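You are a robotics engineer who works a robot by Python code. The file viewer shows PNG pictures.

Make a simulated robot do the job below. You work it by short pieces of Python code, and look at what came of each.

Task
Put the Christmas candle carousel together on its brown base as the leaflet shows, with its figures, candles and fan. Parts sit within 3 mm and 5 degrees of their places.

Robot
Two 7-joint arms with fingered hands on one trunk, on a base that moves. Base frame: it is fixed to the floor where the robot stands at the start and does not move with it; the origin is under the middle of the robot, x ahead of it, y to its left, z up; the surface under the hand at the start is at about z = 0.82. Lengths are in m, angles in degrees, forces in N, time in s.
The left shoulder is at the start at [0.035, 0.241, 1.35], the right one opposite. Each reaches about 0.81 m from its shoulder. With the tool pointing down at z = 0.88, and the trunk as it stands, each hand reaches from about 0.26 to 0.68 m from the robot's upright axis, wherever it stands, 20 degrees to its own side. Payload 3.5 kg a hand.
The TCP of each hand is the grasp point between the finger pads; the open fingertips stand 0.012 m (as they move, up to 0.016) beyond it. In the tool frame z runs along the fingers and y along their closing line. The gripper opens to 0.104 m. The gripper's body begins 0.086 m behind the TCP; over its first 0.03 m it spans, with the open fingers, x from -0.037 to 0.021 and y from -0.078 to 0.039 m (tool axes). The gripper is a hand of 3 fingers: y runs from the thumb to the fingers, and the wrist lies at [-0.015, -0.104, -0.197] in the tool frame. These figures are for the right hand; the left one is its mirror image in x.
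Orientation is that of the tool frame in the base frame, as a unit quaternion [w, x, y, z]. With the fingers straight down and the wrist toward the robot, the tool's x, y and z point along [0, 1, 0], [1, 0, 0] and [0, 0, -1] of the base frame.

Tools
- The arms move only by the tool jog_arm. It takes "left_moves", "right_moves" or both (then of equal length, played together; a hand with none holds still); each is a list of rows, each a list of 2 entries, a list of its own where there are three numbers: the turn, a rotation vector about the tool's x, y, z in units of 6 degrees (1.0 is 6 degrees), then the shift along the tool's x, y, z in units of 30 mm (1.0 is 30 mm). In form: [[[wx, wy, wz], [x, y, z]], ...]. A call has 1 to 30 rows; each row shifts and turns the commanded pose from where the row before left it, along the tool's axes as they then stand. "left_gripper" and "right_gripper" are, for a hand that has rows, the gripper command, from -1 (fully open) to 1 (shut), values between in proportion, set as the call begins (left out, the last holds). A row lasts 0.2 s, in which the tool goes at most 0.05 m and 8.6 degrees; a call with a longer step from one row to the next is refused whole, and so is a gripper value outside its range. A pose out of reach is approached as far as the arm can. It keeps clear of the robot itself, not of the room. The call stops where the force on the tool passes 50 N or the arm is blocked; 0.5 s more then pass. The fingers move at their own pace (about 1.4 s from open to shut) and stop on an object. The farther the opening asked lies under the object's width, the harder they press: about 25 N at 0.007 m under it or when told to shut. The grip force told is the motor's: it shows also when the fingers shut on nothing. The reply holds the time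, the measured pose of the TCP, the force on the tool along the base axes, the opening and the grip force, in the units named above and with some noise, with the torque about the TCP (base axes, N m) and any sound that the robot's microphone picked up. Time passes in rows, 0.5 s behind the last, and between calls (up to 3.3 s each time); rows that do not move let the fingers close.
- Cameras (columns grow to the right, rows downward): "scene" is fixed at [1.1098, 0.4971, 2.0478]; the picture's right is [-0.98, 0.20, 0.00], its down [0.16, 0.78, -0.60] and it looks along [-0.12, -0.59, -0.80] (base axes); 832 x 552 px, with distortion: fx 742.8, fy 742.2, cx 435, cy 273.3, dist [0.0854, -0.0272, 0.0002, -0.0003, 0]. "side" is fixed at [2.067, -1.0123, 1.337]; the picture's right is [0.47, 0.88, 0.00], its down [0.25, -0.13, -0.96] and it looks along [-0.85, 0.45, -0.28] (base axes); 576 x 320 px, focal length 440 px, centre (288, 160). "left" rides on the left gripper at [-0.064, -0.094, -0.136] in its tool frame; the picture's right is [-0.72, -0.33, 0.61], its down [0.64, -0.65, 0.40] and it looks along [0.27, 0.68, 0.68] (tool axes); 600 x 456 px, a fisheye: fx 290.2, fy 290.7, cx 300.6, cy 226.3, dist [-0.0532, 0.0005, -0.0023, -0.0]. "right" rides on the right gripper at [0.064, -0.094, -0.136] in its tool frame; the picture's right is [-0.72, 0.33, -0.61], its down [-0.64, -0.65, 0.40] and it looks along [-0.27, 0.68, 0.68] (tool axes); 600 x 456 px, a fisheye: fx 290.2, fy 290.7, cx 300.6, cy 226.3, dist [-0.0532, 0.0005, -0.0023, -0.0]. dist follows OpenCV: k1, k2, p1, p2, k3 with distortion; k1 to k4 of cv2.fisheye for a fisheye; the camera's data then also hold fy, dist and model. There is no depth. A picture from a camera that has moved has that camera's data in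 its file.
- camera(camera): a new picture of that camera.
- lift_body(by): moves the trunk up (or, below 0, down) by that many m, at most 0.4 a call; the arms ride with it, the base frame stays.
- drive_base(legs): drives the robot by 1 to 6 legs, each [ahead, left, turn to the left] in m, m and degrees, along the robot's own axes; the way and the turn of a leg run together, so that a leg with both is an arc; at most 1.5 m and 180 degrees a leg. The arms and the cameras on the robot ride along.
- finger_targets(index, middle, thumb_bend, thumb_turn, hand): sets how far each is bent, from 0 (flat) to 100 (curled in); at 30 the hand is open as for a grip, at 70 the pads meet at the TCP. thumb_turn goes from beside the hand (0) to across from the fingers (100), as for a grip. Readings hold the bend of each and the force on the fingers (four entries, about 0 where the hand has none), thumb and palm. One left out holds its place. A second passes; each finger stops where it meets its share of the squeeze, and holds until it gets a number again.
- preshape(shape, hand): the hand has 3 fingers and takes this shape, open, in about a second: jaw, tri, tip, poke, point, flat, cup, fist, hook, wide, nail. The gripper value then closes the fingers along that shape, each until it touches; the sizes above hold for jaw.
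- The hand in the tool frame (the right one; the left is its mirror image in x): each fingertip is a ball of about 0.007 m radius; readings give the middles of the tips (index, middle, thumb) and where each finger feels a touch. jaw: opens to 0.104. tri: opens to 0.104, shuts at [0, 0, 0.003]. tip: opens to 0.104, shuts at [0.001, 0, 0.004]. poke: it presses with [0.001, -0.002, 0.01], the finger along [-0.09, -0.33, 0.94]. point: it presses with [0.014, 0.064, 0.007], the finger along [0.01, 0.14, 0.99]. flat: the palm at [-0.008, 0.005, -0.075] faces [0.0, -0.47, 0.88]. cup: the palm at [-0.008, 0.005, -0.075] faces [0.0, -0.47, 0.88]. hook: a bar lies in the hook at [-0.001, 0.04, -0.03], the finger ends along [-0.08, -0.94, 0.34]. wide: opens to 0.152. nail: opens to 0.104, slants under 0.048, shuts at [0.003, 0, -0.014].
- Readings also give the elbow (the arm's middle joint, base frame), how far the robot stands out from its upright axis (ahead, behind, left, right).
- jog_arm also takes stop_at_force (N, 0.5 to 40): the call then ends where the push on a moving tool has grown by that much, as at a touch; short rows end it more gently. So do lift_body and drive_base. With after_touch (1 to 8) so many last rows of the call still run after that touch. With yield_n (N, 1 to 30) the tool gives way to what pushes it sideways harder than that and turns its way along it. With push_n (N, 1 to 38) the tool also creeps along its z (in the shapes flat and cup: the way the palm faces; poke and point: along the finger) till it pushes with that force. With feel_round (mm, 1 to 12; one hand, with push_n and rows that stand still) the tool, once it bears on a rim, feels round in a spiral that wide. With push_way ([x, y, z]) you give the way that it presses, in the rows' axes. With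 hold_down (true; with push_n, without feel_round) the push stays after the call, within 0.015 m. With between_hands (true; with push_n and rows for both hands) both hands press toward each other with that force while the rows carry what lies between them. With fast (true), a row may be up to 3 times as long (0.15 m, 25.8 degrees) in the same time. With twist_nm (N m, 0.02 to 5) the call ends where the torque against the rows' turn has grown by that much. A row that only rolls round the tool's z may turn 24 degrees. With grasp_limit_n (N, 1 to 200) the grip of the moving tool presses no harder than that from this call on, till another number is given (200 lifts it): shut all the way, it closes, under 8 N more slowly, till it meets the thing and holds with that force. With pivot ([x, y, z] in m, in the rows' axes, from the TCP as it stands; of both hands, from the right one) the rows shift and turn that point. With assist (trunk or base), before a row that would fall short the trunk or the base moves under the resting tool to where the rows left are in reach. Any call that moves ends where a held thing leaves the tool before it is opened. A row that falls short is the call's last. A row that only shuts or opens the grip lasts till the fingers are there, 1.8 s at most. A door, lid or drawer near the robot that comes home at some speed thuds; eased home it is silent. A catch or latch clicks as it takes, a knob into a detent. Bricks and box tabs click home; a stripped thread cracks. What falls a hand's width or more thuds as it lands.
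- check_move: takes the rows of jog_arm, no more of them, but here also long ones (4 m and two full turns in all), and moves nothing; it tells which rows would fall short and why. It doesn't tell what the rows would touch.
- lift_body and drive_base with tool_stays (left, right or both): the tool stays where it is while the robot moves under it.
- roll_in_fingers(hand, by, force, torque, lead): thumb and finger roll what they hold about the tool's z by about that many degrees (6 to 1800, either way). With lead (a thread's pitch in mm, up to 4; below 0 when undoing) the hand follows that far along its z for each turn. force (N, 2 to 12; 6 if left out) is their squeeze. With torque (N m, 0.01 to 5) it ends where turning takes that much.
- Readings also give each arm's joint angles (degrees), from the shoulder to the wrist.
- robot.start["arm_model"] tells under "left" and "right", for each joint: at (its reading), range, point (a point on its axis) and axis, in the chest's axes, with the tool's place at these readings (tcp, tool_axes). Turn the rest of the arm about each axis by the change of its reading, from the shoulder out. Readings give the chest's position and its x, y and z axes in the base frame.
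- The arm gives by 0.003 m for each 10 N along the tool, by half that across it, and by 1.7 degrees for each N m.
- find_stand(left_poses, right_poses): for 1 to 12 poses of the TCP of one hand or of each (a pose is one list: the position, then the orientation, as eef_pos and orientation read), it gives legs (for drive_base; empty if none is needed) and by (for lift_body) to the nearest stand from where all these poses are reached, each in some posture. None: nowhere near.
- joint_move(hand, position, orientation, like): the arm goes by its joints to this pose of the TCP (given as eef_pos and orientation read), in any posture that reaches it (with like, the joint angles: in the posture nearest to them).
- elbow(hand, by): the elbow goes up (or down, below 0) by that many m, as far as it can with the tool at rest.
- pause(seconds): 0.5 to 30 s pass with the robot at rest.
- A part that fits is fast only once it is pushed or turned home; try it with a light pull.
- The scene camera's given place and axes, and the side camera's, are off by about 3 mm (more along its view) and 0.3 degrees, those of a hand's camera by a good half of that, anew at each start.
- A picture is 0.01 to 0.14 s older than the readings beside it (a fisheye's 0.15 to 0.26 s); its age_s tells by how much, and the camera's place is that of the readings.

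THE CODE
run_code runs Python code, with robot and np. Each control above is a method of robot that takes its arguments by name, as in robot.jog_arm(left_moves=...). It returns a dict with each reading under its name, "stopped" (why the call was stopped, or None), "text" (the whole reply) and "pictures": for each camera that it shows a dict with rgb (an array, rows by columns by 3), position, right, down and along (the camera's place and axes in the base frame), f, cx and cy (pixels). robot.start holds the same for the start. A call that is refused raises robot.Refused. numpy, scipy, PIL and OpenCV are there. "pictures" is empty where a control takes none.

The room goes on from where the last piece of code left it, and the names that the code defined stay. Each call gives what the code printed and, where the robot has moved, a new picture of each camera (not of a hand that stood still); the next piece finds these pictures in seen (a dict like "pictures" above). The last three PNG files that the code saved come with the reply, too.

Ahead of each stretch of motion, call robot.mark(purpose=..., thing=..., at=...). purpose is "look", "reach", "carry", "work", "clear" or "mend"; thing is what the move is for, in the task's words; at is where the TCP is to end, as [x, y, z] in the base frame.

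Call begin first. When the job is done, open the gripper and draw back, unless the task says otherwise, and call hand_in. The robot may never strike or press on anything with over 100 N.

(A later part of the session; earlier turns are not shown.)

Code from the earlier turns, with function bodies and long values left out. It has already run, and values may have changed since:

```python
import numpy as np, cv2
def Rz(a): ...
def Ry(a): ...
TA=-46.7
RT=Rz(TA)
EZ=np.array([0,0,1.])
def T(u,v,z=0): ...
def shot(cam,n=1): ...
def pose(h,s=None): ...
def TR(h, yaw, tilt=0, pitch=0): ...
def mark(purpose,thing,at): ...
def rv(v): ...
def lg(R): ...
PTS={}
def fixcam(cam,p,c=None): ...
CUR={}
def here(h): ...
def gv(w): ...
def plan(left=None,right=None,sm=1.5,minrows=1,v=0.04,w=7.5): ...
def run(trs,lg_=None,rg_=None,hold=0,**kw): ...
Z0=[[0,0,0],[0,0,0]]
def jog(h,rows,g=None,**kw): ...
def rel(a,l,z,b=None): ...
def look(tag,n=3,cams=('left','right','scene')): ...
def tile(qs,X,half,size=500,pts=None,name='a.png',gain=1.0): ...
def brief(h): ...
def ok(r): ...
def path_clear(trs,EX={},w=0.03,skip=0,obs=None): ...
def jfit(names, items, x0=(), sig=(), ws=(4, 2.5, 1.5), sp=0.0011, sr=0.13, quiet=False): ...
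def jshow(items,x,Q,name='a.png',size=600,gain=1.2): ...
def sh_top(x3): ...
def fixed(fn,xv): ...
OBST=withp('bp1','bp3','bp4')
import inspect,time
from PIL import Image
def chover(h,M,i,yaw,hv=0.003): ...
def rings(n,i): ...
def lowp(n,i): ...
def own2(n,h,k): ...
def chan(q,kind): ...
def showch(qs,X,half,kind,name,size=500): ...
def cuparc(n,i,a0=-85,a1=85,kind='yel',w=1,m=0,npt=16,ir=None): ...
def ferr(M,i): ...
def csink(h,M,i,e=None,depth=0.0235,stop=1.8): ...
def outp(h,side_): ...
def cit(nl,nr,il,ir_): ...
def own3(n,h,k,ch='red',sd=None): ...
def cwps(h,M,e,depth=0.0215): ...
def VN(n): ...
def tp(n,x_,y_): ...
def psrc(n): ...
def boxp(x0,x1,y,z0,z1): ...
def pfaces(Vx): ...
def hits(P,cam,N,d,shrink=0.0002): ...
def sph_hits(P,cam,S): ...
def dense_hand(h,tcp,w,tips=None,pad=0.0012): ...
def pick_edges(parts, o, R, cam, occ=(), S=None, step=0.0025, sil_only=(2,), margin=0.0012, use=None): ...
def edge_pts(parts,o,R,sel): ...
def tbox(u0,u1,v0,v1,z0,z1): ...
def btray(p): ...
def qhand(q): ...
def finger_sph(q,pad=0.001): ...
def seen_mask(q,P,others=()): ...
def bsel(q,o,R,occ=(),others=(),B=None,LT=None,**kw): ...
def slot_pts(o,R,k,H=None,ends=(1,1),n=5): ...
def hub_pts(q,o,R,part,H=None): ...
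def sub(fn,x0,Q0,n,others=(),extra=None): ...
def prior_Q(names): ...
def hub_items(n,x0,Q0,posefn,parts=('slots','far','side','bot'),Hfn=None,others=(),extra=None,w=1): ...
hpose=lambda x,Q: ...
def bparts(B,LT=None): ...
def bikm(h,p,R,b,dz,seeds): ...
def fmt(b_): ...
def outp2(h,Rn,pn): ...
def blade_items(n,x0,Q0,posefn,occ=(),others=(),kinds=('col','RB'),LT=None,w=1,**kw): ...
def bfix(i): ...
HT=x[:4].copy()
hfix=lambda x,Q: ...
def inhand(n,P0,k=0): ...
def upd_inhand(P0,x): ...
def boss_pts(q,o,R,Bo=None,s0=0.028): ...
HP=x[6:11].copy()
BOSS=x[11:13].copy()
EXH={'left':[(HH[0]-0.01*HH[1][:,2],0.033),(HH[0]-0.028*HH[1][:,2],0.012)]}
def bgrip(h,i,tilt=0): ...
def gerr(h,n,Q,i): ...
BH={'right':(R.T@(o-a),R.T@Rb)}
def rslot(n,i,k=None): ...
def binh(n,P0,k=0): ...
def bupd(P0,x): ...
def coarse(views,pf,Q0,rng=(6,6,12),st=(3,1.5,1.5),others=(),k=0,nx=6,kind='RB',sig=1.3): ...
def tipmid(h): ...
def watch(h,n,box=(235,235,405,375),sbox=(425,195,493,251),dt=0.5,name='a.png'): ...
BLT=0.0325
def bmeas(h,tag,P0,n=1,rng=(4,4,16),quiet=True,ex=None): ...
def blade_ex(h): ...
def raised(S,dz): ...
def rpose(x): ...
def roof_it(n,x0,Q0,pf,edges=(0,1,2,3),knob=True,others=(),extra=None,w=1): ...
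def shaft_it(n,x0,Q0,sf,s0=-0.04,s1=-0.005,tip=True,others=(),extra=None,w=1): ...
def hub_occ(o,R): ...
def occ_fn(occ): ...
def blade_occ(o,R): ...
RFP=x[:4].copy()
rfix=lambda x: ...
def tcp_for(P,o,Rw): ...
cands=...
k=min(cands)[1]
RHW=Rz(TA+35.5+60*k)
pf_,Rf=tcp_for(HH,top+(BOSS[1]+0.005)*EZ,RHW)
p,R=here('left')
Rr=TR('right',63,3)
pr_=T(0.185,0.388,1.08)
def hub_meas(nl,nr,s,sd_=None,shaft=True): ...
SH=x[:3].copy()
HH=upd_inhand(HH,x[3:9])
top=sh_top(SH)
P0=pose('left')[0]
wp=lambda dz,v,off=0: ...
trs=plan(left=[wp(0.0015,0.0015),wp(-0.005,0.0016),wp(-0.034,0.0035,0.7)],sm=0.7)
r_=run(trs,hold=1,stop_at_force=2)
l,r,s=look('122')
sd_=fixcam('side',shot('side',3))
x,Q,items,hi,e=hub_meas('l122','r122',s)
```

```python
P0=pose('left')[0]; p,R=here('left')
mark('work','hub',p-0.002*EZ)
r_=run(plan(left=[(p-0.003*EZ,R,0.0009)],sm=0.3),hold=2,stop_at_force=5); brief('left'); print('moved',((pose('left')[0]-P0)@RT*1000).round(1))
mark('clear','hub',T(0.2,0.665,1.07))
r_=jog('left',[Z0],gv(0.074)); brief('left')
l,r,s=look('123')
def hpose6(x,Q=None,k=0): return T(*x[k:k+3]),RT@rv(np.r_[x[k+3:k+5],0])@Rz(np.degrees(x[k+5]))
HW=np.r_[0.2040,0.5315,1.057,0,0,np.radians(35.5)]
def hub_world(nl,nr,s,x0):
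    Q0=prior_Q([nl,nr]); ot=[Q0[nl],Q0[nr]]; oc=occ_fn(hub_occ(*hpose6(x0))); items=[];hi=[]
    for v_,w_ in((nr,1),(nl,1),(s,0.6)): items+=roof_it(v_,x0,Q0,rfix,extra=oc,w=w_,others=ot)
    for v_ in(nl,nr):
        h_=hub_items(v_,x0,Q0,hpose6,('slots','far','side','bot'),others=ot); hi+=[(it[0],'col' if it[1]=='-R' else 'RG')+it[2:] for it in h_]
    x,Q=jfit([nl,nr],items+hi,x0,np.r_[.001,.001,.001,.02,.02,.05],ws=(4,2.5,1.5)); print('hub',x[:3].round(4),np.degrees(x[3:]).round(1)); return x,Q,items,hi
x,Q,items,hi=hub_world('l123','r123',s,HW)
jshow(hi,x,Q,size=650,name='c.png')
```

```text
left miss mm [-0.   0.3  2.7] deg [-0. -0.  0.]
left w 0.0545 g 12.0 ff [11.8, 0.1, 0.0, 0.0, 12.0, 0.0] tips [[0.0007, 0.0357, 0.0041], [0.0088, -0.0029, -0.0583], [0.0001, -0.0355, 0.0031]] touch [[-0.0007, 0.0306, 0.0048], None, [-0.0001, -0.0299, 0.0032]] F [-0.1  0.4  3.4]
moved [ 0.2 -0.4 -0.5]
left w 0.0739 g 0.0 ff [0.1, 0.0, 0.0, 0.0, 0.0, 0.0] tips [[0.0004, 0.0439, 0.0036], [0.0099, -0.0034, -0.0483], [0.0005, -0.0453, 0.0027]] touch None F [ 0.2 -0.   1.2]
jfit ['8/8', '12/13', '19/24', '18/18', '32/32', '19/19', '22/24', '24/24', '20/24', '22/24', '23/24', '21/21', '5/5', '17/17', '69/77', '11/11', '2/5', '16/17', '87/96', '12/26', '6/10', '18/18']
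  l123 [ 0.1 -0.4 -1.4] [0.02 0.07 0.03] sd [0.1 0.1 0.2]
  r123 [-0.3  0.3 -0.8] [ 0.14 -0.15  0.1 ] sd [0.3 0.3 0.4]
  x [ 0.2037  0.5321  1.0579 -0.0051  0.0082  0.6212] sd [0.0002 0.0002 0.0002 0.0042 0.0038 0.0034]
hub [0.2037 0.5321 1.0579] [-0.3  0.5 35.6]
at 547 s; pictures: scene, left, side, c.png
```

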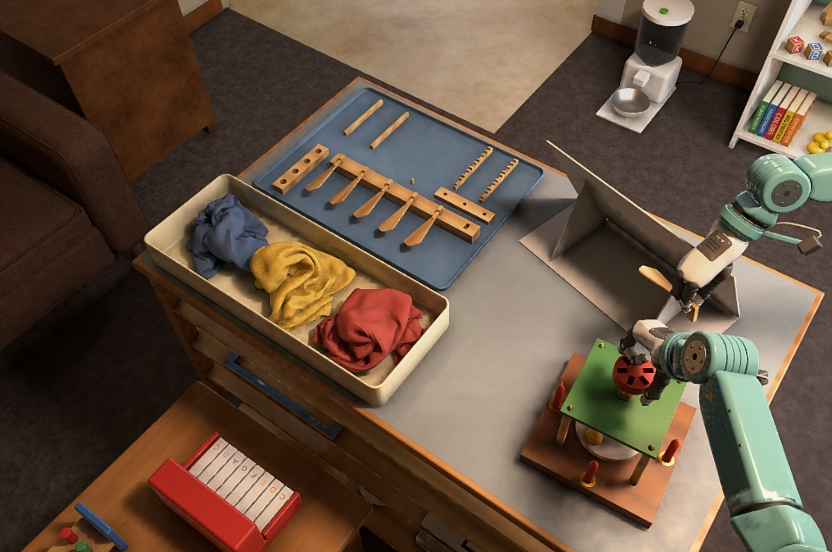

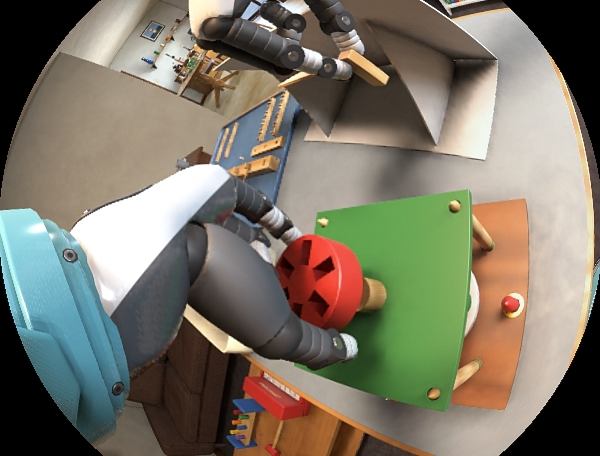

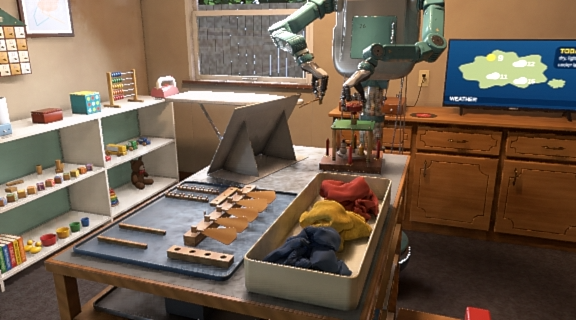

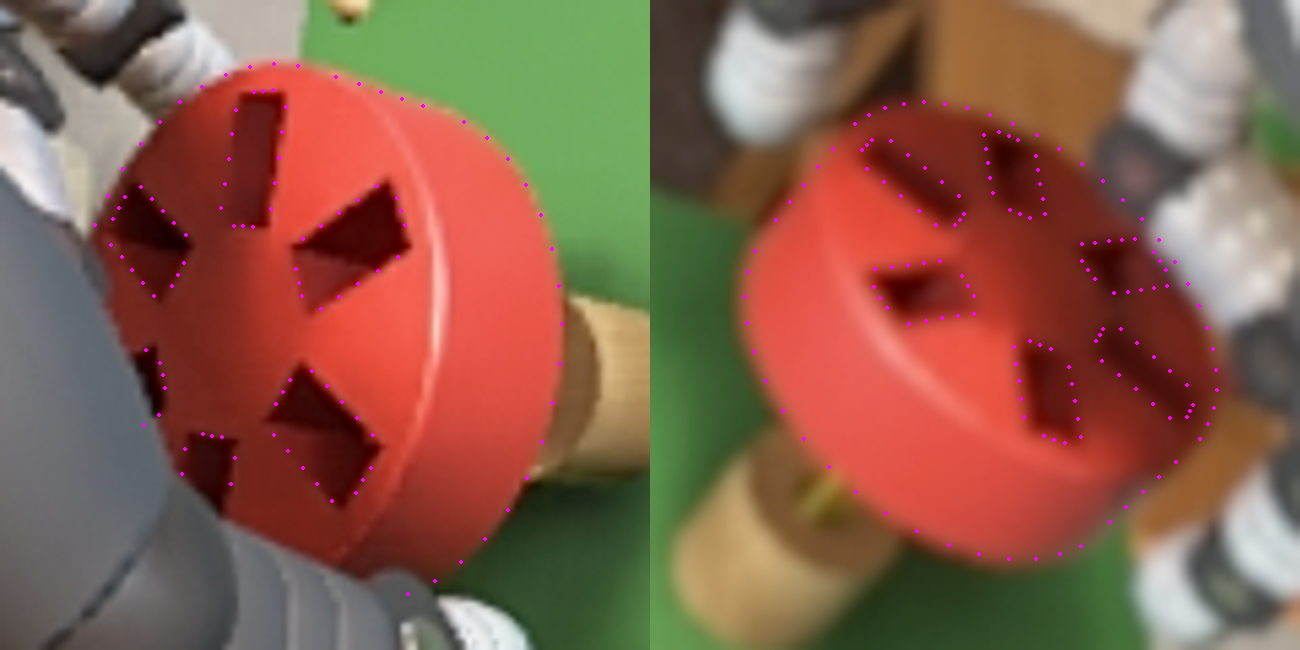

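```python
HW=x.copy(); CUR['left']=Q['l123']['tcp']; CUR['right']=Q['r123']['tcp']; Qw=Q
pf=binh('r123',BH['right']); x0=np.zeros(6); ot=[Qw['l123'],Qw['r123']]
bi=blade_items('r123',x0,Qw,pf,(),ot,kinds=('col','col'),step=0.002)+blade_items('l123',x0,Qw,pf,(),ot,kinds=('col','col'),step=0.002)
fi=[(it[0],it[1],fixed(it[2],HW))+tuple(it[3:]) for it in items+hi]
x,Q=jfit(['l123','r123'],bi+fi,x0,np.r_[[.0007]*3,[.04]*3],ws=(3.5,2.2,1.4)); print(np.degrees(x[3:]))
BH['right']=bupd(BH['right'],x); EXH={'right':blade_ex('right')}
jshow(bi,x,Q,size=700,name='c.png')
SR=(HP[2]+HP[3])/2; LEAD=np.array([0.0071,0,-BLT])
def slotf(k,H=None):
    o,R=hpose6(HW if H is None else H); Rk=R@Rz(60*k); return o+SR*Rk[:,0],Rk
def btcp(h,k,lead,pitch,H=None):
    o,Rk=slotf(k,H); Rb=Rk@Ry(pitch); return tcp_for(BH[h],o+Rk@np.array(lead)-Rb@LEAD,Rb)
print(Ry(10)[:,0])
kF=5; ph,Rh_=btcp('right',kF,(0.006,0,0.004),9); pl,Rl=here('left'); pr_,Rr=here('right')
Rv=TR('left',-65,-5); pv=T(HW[0]-0.005,HW[1]+0.135,1.065)
OBST['hub']=(HW[:2],0.0305,1.058)
trs=plan(left=[(pl+0.03*EZ,Rl,0.015),(pl+0.038*EZ+0.5*(pv-pl)*[1,1,0],Rl@rv(0.5*lg(Rl.T@Rv)),0.035),(pv,Rv,0.03),(pv,Rv)],right=[(pr_+0.012*EZ,Rr,0.004),(ph+0.022*EZ+0.3*(pr_-ph)*[1,1,0],Rh_,0.03),(ph+0.01*EZ,Rh_,0.02),(ph,Rh_,0.005)],sm=1.2)
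path_clear(trs,EXH,0.07)
print((Rh_.T@RT).T.round(2))
```

```text
jfit ['48/60', '43/44', '57/68', '11/16', '8/8', '12/13', '20/24', '18/18', '32/32', '19/19', '22/24', '24/24', '23/24', '24/24', '24/24', '21/21', '5/5', '17/17', '72/77', '11/11', '5/5', '16/17', '90/96', '15/26', '6/10', '18/18']
  l123 [ 0.  -0.4 -1.3] [-0.    0.07  0.05] sd [0.1 0.1 0.1]
  r123 [ 0.1  0.6 -1.1] [ 0.14 -0.12  0.02] sd [0.2 0.2 0.2]
  x [0.0001 0.0002 0.0007 0.0113 0.0003 0.0033] sd [0.0001 0.0002 0.0002 0.0043 0.0018 0.0017]
[0.6491 0.0146 0.1869]
[ 0.9848  0.     -0.1736]
left ik 0.0000 margin 31 j2 [ 47  30 -57  76  70 -54 -38] hub:3 hub:3 hub:3 hub:7 hub:11 hub:11 hub:13 hub:16 hub:20 hub:26 hub:34 hub:45 hub:51
right ik 0.0000 margin 36 j2 [ 60  13 -68  56  80 -51 -32] leaf:39 leaf:39 leaf:41 leaf:42 leaf:54 hub:49 hub:42 hub:29 hub:20 hub:15 hub:10 hub:5 hub:3
hands 0.008
[[-0.89  0.45 -0.03]
 [ 0.45  0.89  0.06]
 [ 0.06  0.04 -1.  ]]
at 547 s; pictures: c.png
```

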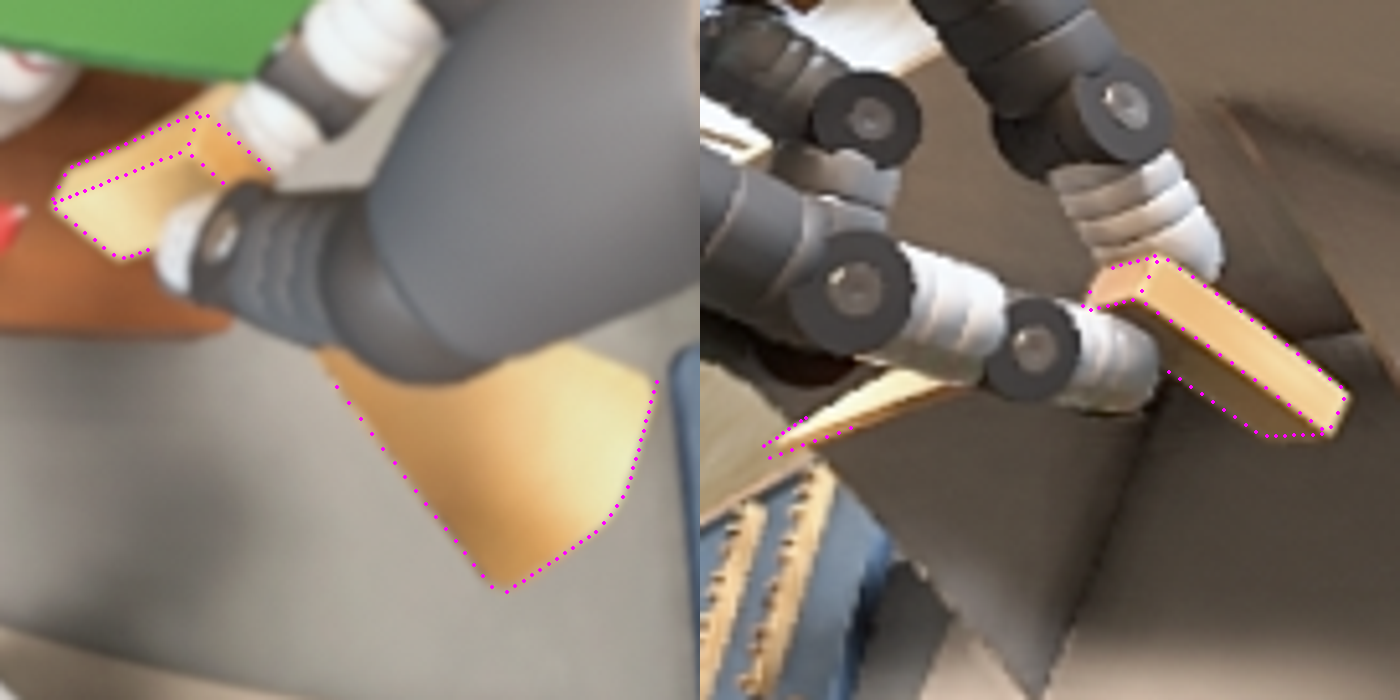

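```python
CUR['left']=Q['l123']['tcp']; CUR['right']=Q['r123']['tcp']
pl,Rl=here('left'); pr_,Rr=here('right')
trs=plan(left=[(pl+0.03*EZ,Rl,0.015),(pl+0.038*EZ+0.5*(pv-pl)*[1,1,0],Rl@rv(0.5*lg(Rl.T@Rv)),0.04),(pv,Rv,0.03),(pv+1e-4*EZ,Rv,0.00005)],right=[(pr_+0.012*EZ,Rr,0.004),(ph+0.022*EZ+0.3*(pr_-ph)*[1,1,0],Rh_,0.03),(ph+0.01*EZ,Rh_,0.02),(ph,Rh_,0.005)],sm=1.2)
mark('carry','blade',ph)
r_=run(trs,hold=2); ok(r_); brief('right')
PLACED={}
def placed_occ(H=None,skip=None):
    out=[]
    for k in PLACED:
        if k!=skip: out+=blade_occ(*placed_pose(k,H))
    return out
def placed_pose(k,H=None):
    o,Rk=slotf(k,H); d=PLACED[k]; return o+Rk@(np.array([0,0,0.016])+d[:3]),Rk@rv(d[3:6])
def bl_meas(tag,s,hs_,ks,sgH=(.0006,.0006,.0004,.012,.012,.03),co=True,extra_blades=True):
    # joint fit: hub (6) + held blades (6 each) + both hand poses
    nl,nr='l'+tag,'r'+tag; Q0=prior_Q([nl,nr]); ot=[Q0[nl],Q0[nr]]; x0=np.r_[HW,np.zeros(6*len(hs_))]; pfs={h:binh(h[0]+tag,BH[h],6+6*i) for i,h in enumerate(hs_)}
    sg=np.r_[sgH,np.tile([.0005]*3+[.03,.03,.06],len(hs_))]; x=x0.copy(); Q=Q0
    if co:
        for i,h in enumerate(hs_): x[6+6*i:12+6*i]=coarse([h[0]+tag],pfs[h],Q0,(0,4,12),(1,2,2),k=6+6*i,nx=len(x0),kind='GB' if 0 else 'RB')[6+6*i:12+6*i]
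    for ws in((4,2.5),(1.8,1.3)):
        ho=hub_occ(*hpose6(x)); bo={h:blade_occ(*pfs[h](x,Q)) for h in hs_}; po=placed_occ(x[:6]); allb=sum(bo.values(),[])+po; items=[];hi=[];bi=[]
        for v_ in(nl,nr):
            items+=roof_it(v_,x,Q,rfix,extra=occ_fn(ho+allb),others=ot,w=0.6,knob=False)
            h_=hub_items(v_,x,Q,hpose6,('slots','far','side','bot','near'),others=ot,extra=occ_fn(allb) if allb else None); hi+=[(it[0],'col' if it[1] in('-R','col') else 'RG')+it[2:] for it in h_]
            for h in hs_: bi+=blade_items(v_,x,Q,pfs[h],ho+po+sum([bo[g_] for g_ in hs_ if g_!=h],[]),ot,kinds=('col','col'),step=0.002)
        x,Q=jfit([nl,nr],hi+bi+items,x,sg,ws=ws,quiet=ws[0]>3)
    print('hub',x[:3].round(4),np.degrees(x[3:6]).round(1)); out={}
    for i,(h,k) in enumerate(zip(hs_,ks)):
        o,Rb=pfs[h](x,Q); so,Rk=slotf(k,x[:6]); ld=Rk.T@(o+Rb@LEAD-so); rr=np.degrees(lg(Rk.T@Rb))
        print(h,'lead edge mm',(ld*1000).round(2),'rpy',rr.round(1),'in-hand change',(x[6+6*i:9+6*i]*1000).round(1),np.degrees(x[9+6*i:12+6*i]).round(1)); out[h]=ld
    return x,Q,hi,bi,items,out
def accept(x,Q,hs_):
    global HW
    HW=x[:6].copy()
    for i,h in enumerate(hs_): BH[h]=bupd(BH[h],x[6+6*i:12+6*i])
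    for n in Q: CUR[Q[n]['hand']]=Q[n]['tcp']
def zoom(items,x,Q,X,half=0.03,size=800,name='c.png',gain=1.2):
    ts=[]
    for n in Q:
        q=Q[n]; P=np.vstack([it[2](x,q,Q)[0] for it in items if it[0]==n] or [X[None]]); tile([q],X,half,size,P,name,gain); ts.append(np.array(Image.open(name)))
    Image.fromarray(np.hstack(ts)).save(name)
l,r,s=look('124'); t0=time.time()
x,Q,hi,bi,ri,ld=bl_meas('124',s,['right'],[kF]); print(time.time()-t0)
zoom(hi+bi,x,Q,slotf(kF)[0]+0.005*EZ,0.04)
```

```text
left miss mm [0.3 0.  1.9] deg [-0.2 -0.   0.1]
right miss mm [ 1.2 -1.9  1.8] deg [-0.1  0.2 -0.1]
right w 0.0026 g 5.2 ff [4.8, 0.1, 0.0, 0.0, 4.7, 0.1] tips [[0.0009, 0.0076, 0.0037], [-0.0084, -0.0027, -0.0575], [0.0002, -0.0111, 0.0027]] touch [[0.0012, 0.003, 0.0044], None, [0.0004, -0.0045, 0.0033]] F [ 0.3  0.6 -0.8]
coarse 15.0 [0. 0. 0.]
jfit ['92/92', '21/22', '9/10', '18/18', '6/16', '88/88', '20/20', '10/10', '18/18', '6/16', '60/69', '10/13', '43/60', '39/44', '21/21', '20/24', '24/24', '11/11', '14/19', '21/24', '24/24', '24/24']
  l124 [ 0.  -0.4 -1.6] [0.14 0.08 0.02] sd [0.3 0.3 0.4]
  r124 [-1.1  1.3 -1.4] [ 0.13 -0.05  0.01] sd [0.2 0.2 0.2]
  x [ 0.2027  0.5318  1.0582 -0.001   0.0018  0.6207 -0.0002 -0.0004 -0.0009 -0.0033  0.014   0.0045] sd [0.0002 0.0002 0.0002 0.0035 0.0038 0.0029 0.0001 0.0001 0.0002 0.0048 0.0019 0.0017]
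hub [0.2027 0.5318 1.0582] [-0.1  0.1 35.6]
right lead edge mm [ 6.8  -0.13  4.67] rpy [-0.7 10.1  0.2] in-hand change [-0.2 -0.4 -0.9] [-0.2  0.8  0.3]
10.584903717041016
tile l124 (np.int64(248), np.int64(97)) 9.524
tile r124 (np.int64(196), np.int64(229)) 6.897
at 550 s; pictures: scene, right, left, side, c.png
```

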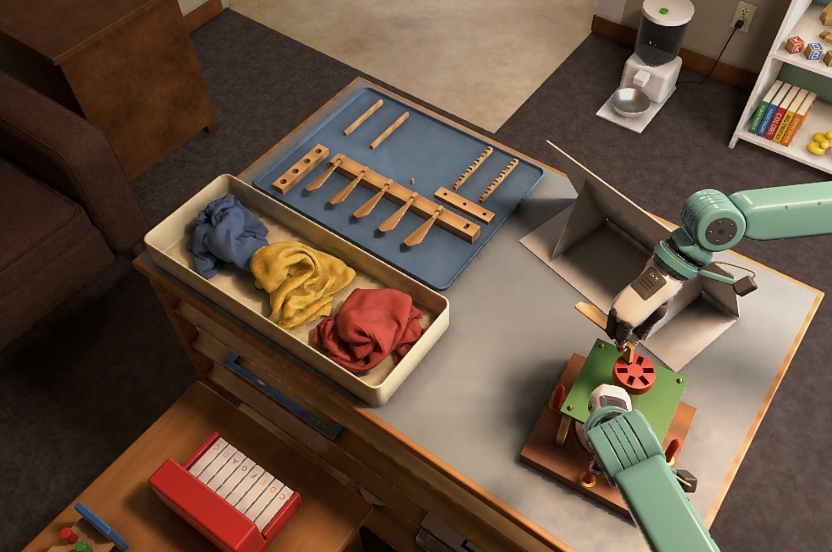

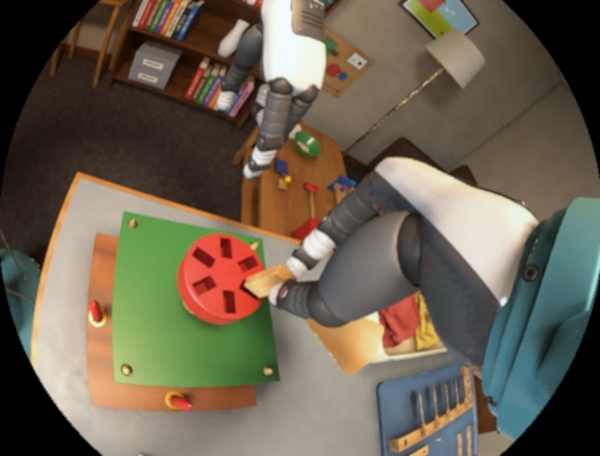

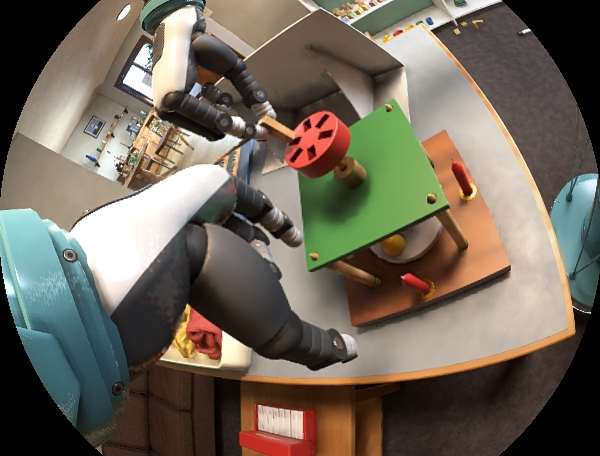

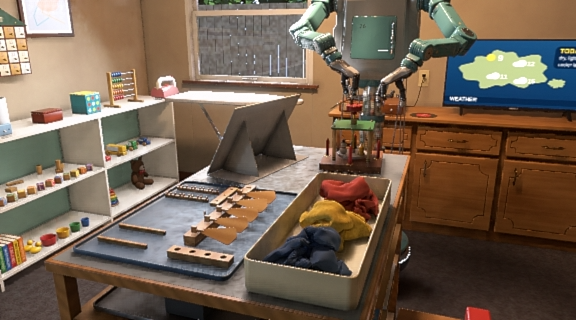

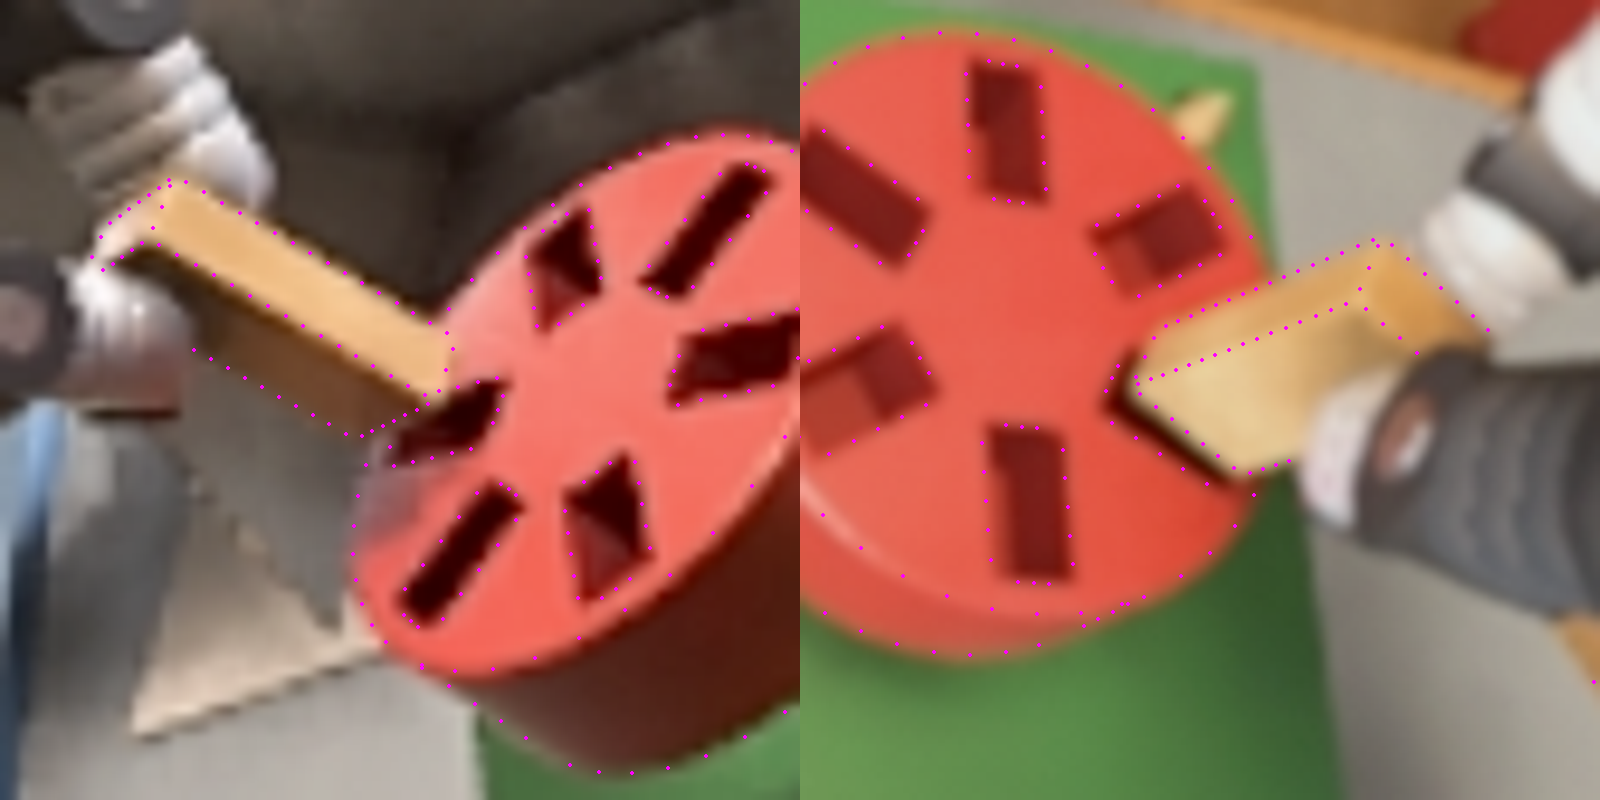

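```python
accept(x,Q,['right'])
def bwps(h,k,depth=0.0168):
    W=[((0.0063,0,0.0012),9,0.0014),((0.0064,0,-0.0014),8,0.0008),((0.0071,0,-0.0036),6,0.0008),((0.0071,0,-0.008),2.5,0.0018),((0.0071,0,-depth),1,0.0022)]
    return [(*btcp(h,k,ld_,pt),v) for ld_,pt,v in W]
trs=plan(right=bwps('right',kF),sm=0.7); print(len(trs['right'])); P0=pose('right')[0]
mark('carry','blade',trs['right'][-1][0])
r_=run(trs,hold=2,stop_at_force=1.5); brief('right'); print('moved',((pose('right')[0]-P0)@slotf(kF)[1]*1000).round(1))
l,r,s=look('125')
x,Q,hi,bi,ri,ld=bl_meas('125',s,['right'],[kF])
zoom(hi+bi,x,Q,slotf(kF)[0]+0.005*EZ,0.04)
```

```text
17
right miss mm [-0.9 -0.5  3.1] deg [0.2 0.3 0.1]
STOPPED stopped in row 18 (right hand): the force on the tool changed by as much as was asked; the
right w 0.0026 g 5.2 ff [4.8, 0.0, 0.1, 0.0, 4.9, 0.0] tips [[0.0009, 0.0076, 0.0037], [-0.0084, -0.0027, -0.0575], [0.0002, -0.0111, 0.0027]] touch [[0.0005, 0.0037, 0.0041], None, [0.0004, -0.0045, 0.0038]] F [-0.   0.2  1. ]
moved [ -6.6  -0.  -19.8]
coarse 3.8 [ 0. -2.  0.]
jfit ['80/80', '20/21', '10/10', '17/18', '6/16', '80/83', '18/18', '7/10', '18/18', '1/16', '32/34', '14/23', '21/32', '41/44', '21/22', '18/24', '24/24', '10/11', '10/10', '17/18', '24/24', '24/24']
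  l125 [-0.4 -0.3 -1. ] [ 0.17  0.03 -0.08] sd [0.3 0.3 0.4]
  r125 [ 0.1  1.1 -1.6] [ 0.1  -0.18  0.16] sd [0.2 0.2 0.2]
  x [ 0.2029  0.5325  1.0582  0.0076  0.0194  0.6172 -0.0005  0.0006 -0.0001  0.0025  0.001  -0.003 ] sd [0.0002 0.0002 0.0002 0.0033 0.0037 0.003  0.0001 0.0001 0.0002 0.0073 0.0019 0.0018]
hub [0.2029 0.5325 1.0582] [ 0.4  1.1 35.4]
right lead edge mm [  6.75   0.41 -14.41] rpy [ 0.1  0.1 -0. ] in-hand change [-0.5  0.6 -0.1] [ 0.1  0.1 -0.2]
tile l125 (np.int64(249), np.int64(96)) 9.524
tile r125 (np.int64(212), np.int64(219)) 6.452
at 554 s; pictures: scene, right, side, c.png
```

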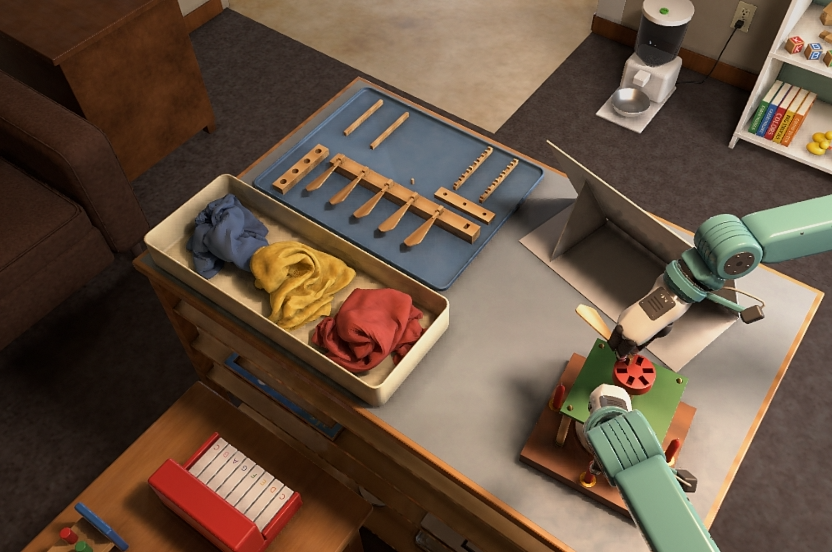

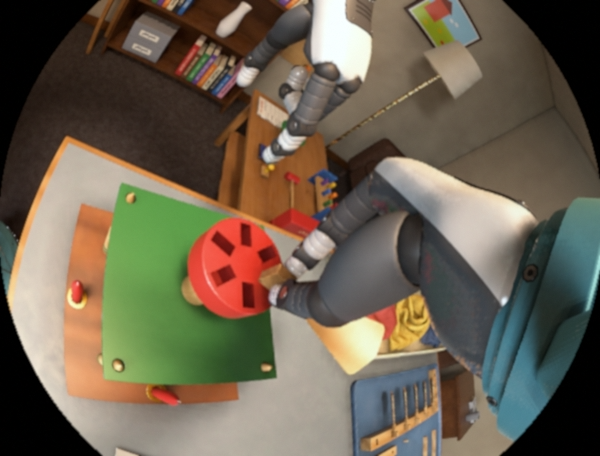

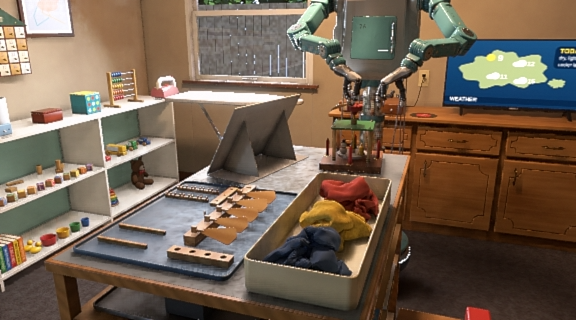

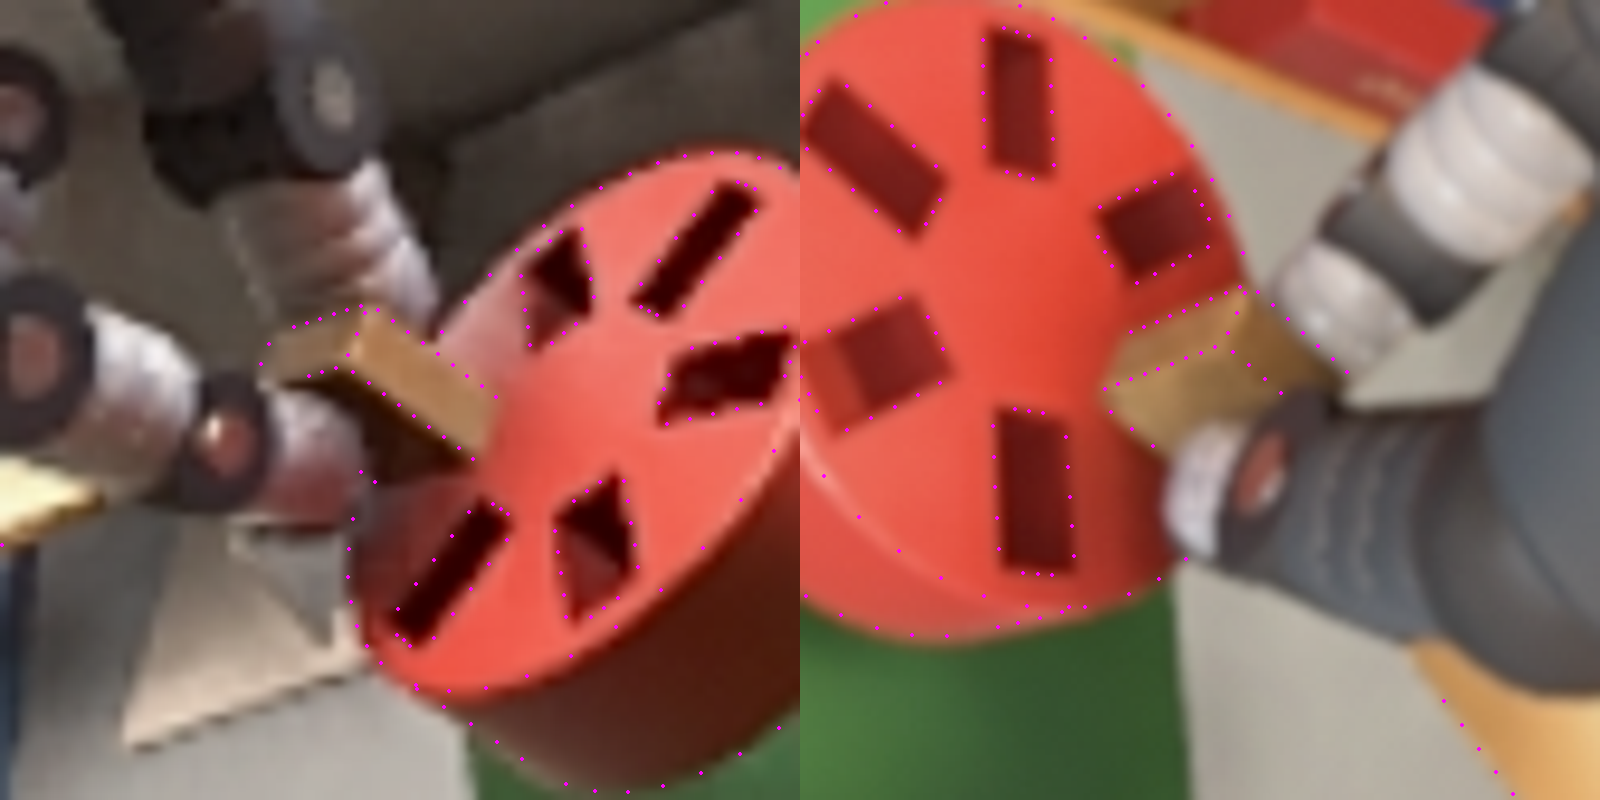

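```python
accept(x,Q,['right']); P0=pose('right')[0]; p,R=here('right')
mark('work','blade',p-0.002*EZ)
r_=run(plan(right=[(p-0.0025*EZ,R,0.0007)],sm=0.3),hold=2,stop_at_force=3); brief('right'); print('moved',((pose('right')[0]-P0)@slotf(kF)[1]*1000).round(1))
l,r,s=look('126')
x,Q,hi,bi,ri,ld=bl_meas('126',s,['right'],[kF],co=False)
```

```text
right miss mm [0.8 0.2 2.7] deg [ 0.3 -0.1  0.1]
right w 0.0026 g 5.4 ff [5.1, 0.1, 0.0, 0.0, 5.1, 0.0] tips [[0.0009, 0.0076, 0.0037], [-0.0084, -0.0027, -0.0575], [0.0002, -0.0111, 0.0027]] touch [[0.0013, 0.0031, 0.0046], None, [-0.0001, -0.0048, 0.0026]] F [ 0.5 -0.4  3.7]
moved [ 0.1  1.8 -1.1]
jfit ['80/80', '20/21', '7/10', '18/18', '7/16', '83/83', '17/18', '4/10', '17/18', '1/16', '31/35', '11/20', '26/32', '40/44', '20/21', '20/24', '24/24', '10/11', '10/10', '17/18', '24/24', '24/24']
  l126 [-0.3 -0.2 -1.1] [ 0.19  0.04 -0.08] sd [0.3 0.3 0.4]
  r126 [-0.3  0.2 -0.9] [ 0.15 -0.18  0.11] sd [0.2 0.2 0.2]
  x [ 0.2032  0.5327  1.0581  0.0064  0.0234  0.6233 -0.0002  0.0001 -0.0004 -0.001   0.0026  0.0059] sd [0.0002 0.0002 0.0002 0.0033 0.0037 0.003  0.0001 0.0001 0.0002 0.0074 0.0018 0.0018]
hub [0.2032 0.5327 1.0581] [ 0.4  1.3 35.7]
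right lead edge mm [  6.77   0.48 -14.43] rpy [ 0.3 -0.  -0.1] in-hand change [-0.2  0.1 -0.4] [-0.1  0.1  0.3]
at 555 s; pictures: scene, side
```

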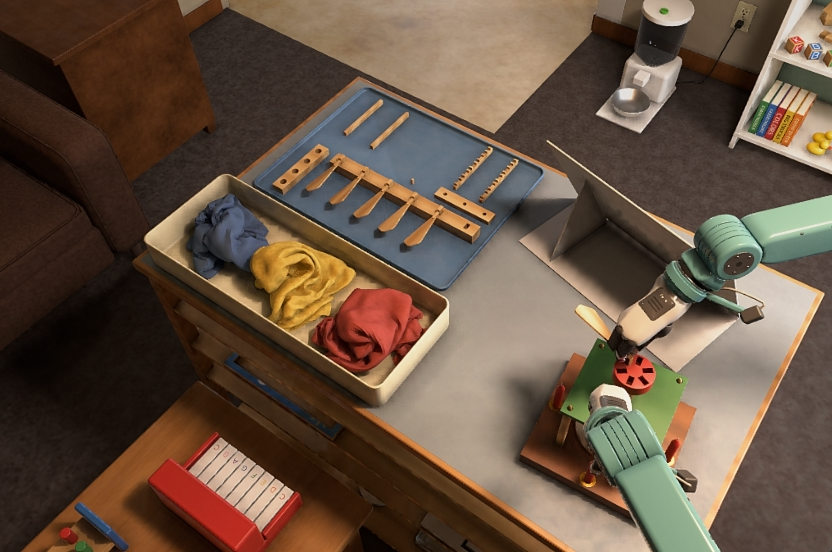

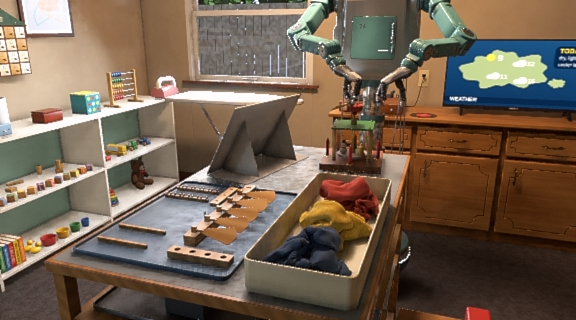

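```python
accept(x,Q,['right'])
Q0=prior_Q(['l112']); h0=np.r_[HT]
it_=hub_items('l112',h0,Q0,hpose,('slots','far','side','bot')); it_[0]=('l112','col')+it_[0][2:]
x_,Q_=jfit(['l112'],it_,h0,[.001,.001,.0005,.02],ws=(2.5,1.5),quiet=True)
o,R=hpose(x_,None); ts=[]
for d_ in(0.0145,0.018):
    P=[]
    for k in range(6):
        Pk=slot_pts(o-d_*EZ,R,k,n=4)[0]; q=Q_['l112']; t=(o[2]-Pk[:,2])/(q['position'][2]-Pk[:,2]); M=((Pk+t[:,None]*(q['position']-Pk))-o)@(R@Rz(60*k))
        P.append(Pk[(M[:,0]>HP[2])&(M[:,0]<HP[3])&(abs(M[:,1])<HP[4])])
    tile([q],o,0.03,900,np.vstack(P),'a.png',2.6); ts.append(np.array(Image.open('a.png')))
Image.fromarray(np.hstack(ts)).save('a.png')
```

```text
tile l112 (np.int64(353), np.int64(320)) 7.258
tile l112 (np.int64(353), np.int64(320)) 7.258
at 555 s; pictures: a.png
```

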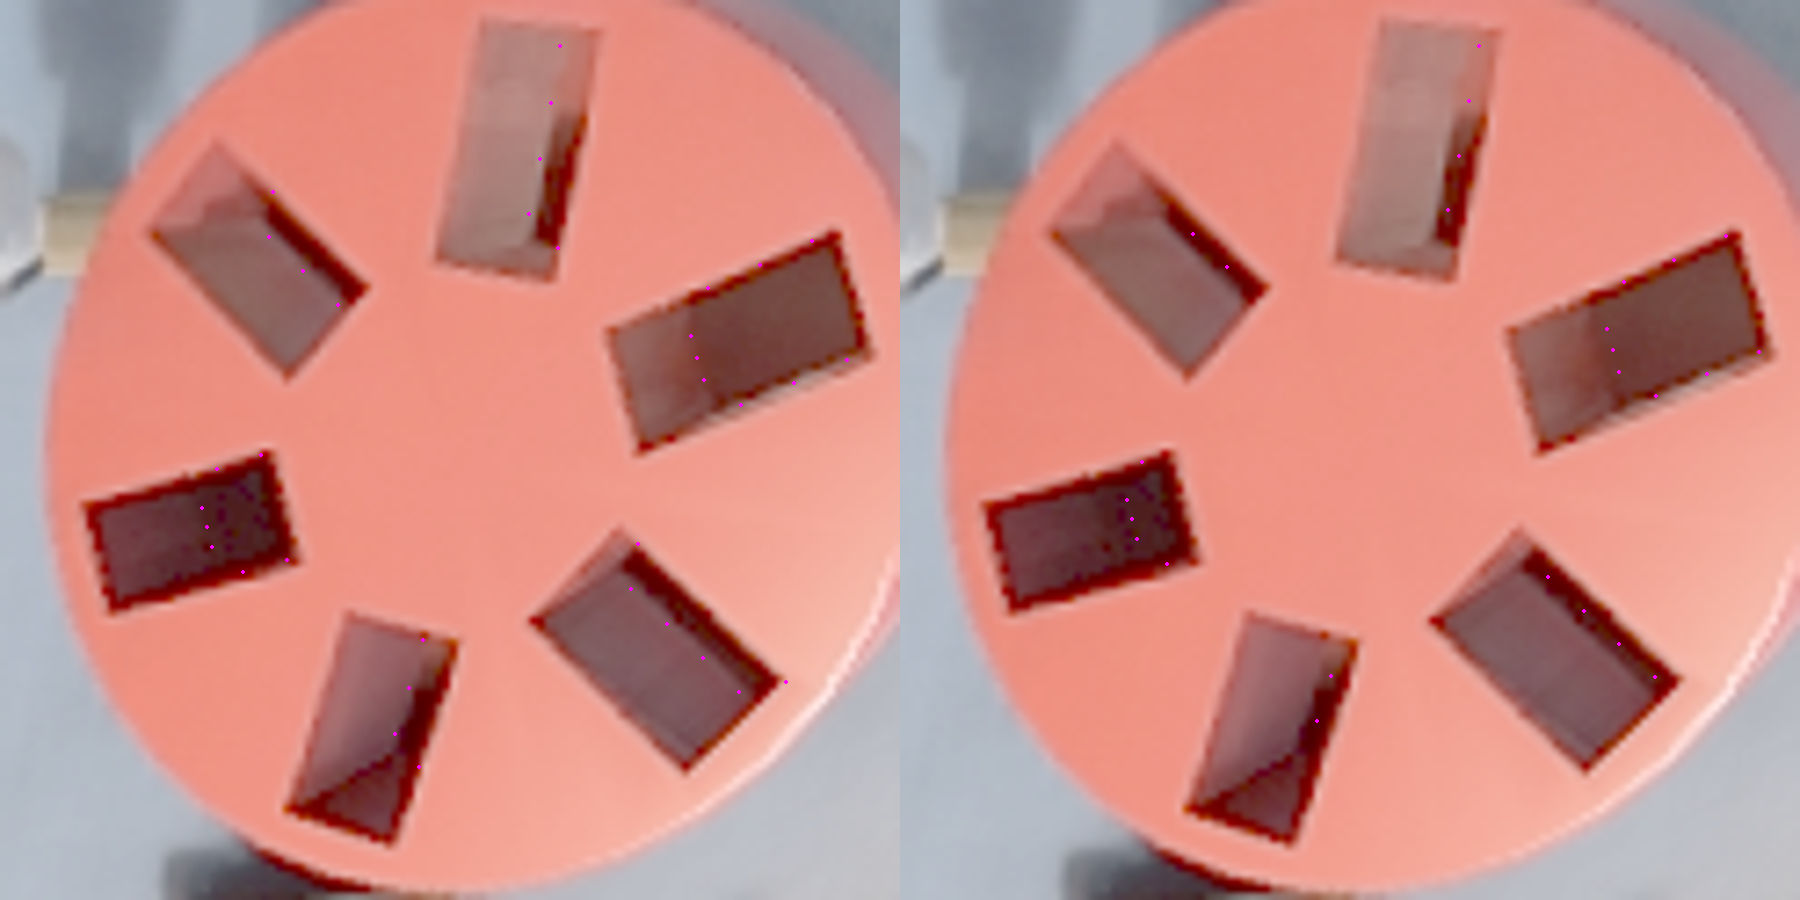

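```python
mark('clear','blade',rel(0.40,-0.19,1.15))
r_=jog('right',[Z0,Z0],gv(0.012)); brief('right')
l,r,s=look('127')
PLACED[kF]=np.array([0,0,0.0018,0,0.02,0])
def fan_meas(tag,s,views=None,sgH=(.0008,.0008,.0004,.02,.02,.05),ws=(4,2.5,1.5),fixedv=()):
    global HW
    names=views or ['l'+tag,'r'+tag]; Q0=prior_Q(names); ot=list(Q0.values()); ks=list(PLACED); x0=np.r_[HW,np.concatenate([PLACED[k] for k in ks])]
    def bp(i,k):
        def f(x,Q): o,Rk=slotf(k,x[:6]); d=x[6+6*i:12+6*i]; return o+Rk@(np.array([0,0,0.016])+d[:3]),Rk@rv(d[3:6])
        return f
    ho=hub_occ(*hpose6(x0)); bo={k:blade_occ(*placed_pose(k)) for k in ks}; allb=sum(bo.values(),[]); hi=[];bi=[];items=[]
    for v_ in names+list(fixedv):
        w_=1 if isinstance(v_,str) else 0.6
        items+=roof_it(v_,x0,Q0,rfix,extra=occ_fn(ho+allb),others=ot,w=0.6,knob=False)
        hi+=[(it[0],'col' if it[1] in('-R','col') else 'RG')+it[2:] for it in hub_items(v_,x0,Q0,hpose6,('slots','far','side','bot'),others=ot,extra=occ_fn(allb),w=w_)]
        for i,k in enumerate(ks): bi+=blade_items(v_,x0,Q0,bp(i,k),ho+sum([bo[g_] for g_ in ks if g_!=k],[]),ot,kinds=('col' if w_==1 else None,'col'),step=0.003,w=w_)
    x,Q=jfit(names,hi+bi+items,x0,np.r_[sgH,np.tile([.0007,.0005,.001,.03,.03,.04],len(ks))],ws=ws,quiet=True)
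    HW=x[:6].copy(); print('hub',x[:3].round(4),np.degrees(x[3:6]).round(1))
    for i,k in enumerate(ks): PLACED[k]=x[6+6*i:12+6*i].copy(); print(' slot',k,'xyz mm',(PLACED[k][:3]*1000).round(1),'rpy',np.degrees(PLACED[k][3:]).round(1))
    for n in Q: CUR[Q[n]['hand']]=Q[n]['tcp']
    return x,Q,hi,bi
x,Q,hi,bi=fan_meas('127',s,fixedv=[s])
zoom(hi+bi,x,Q,slotf(kF)[0]+0.005*EZ,0.04)
```

```text
right w 0.0106 g 0.1 ff [0.1, 0.0, 0.0, 0.1, 0.0, 0.0] tips [[0.0013, 0.0128, 0.0036], [-0.009, -0.0028, -0.0507], [0.0, -0.0141, 0.0028]] touch None F [ 0.2 -0.   0.9]
hub [0.2047 0.5319 1.0579] [ 0.6  1.8 35.6]
 slot 5 xyz mm [1.1 0.1 2.4] rpy [0.6 2.1 0.1]
tile l127 (np.int64(249), np.int64(98)) 9.756
tile r127 (np.int64(215), np.int64(219)) 6.452
at 557 s; pictures: scene, right, side, c.png
```

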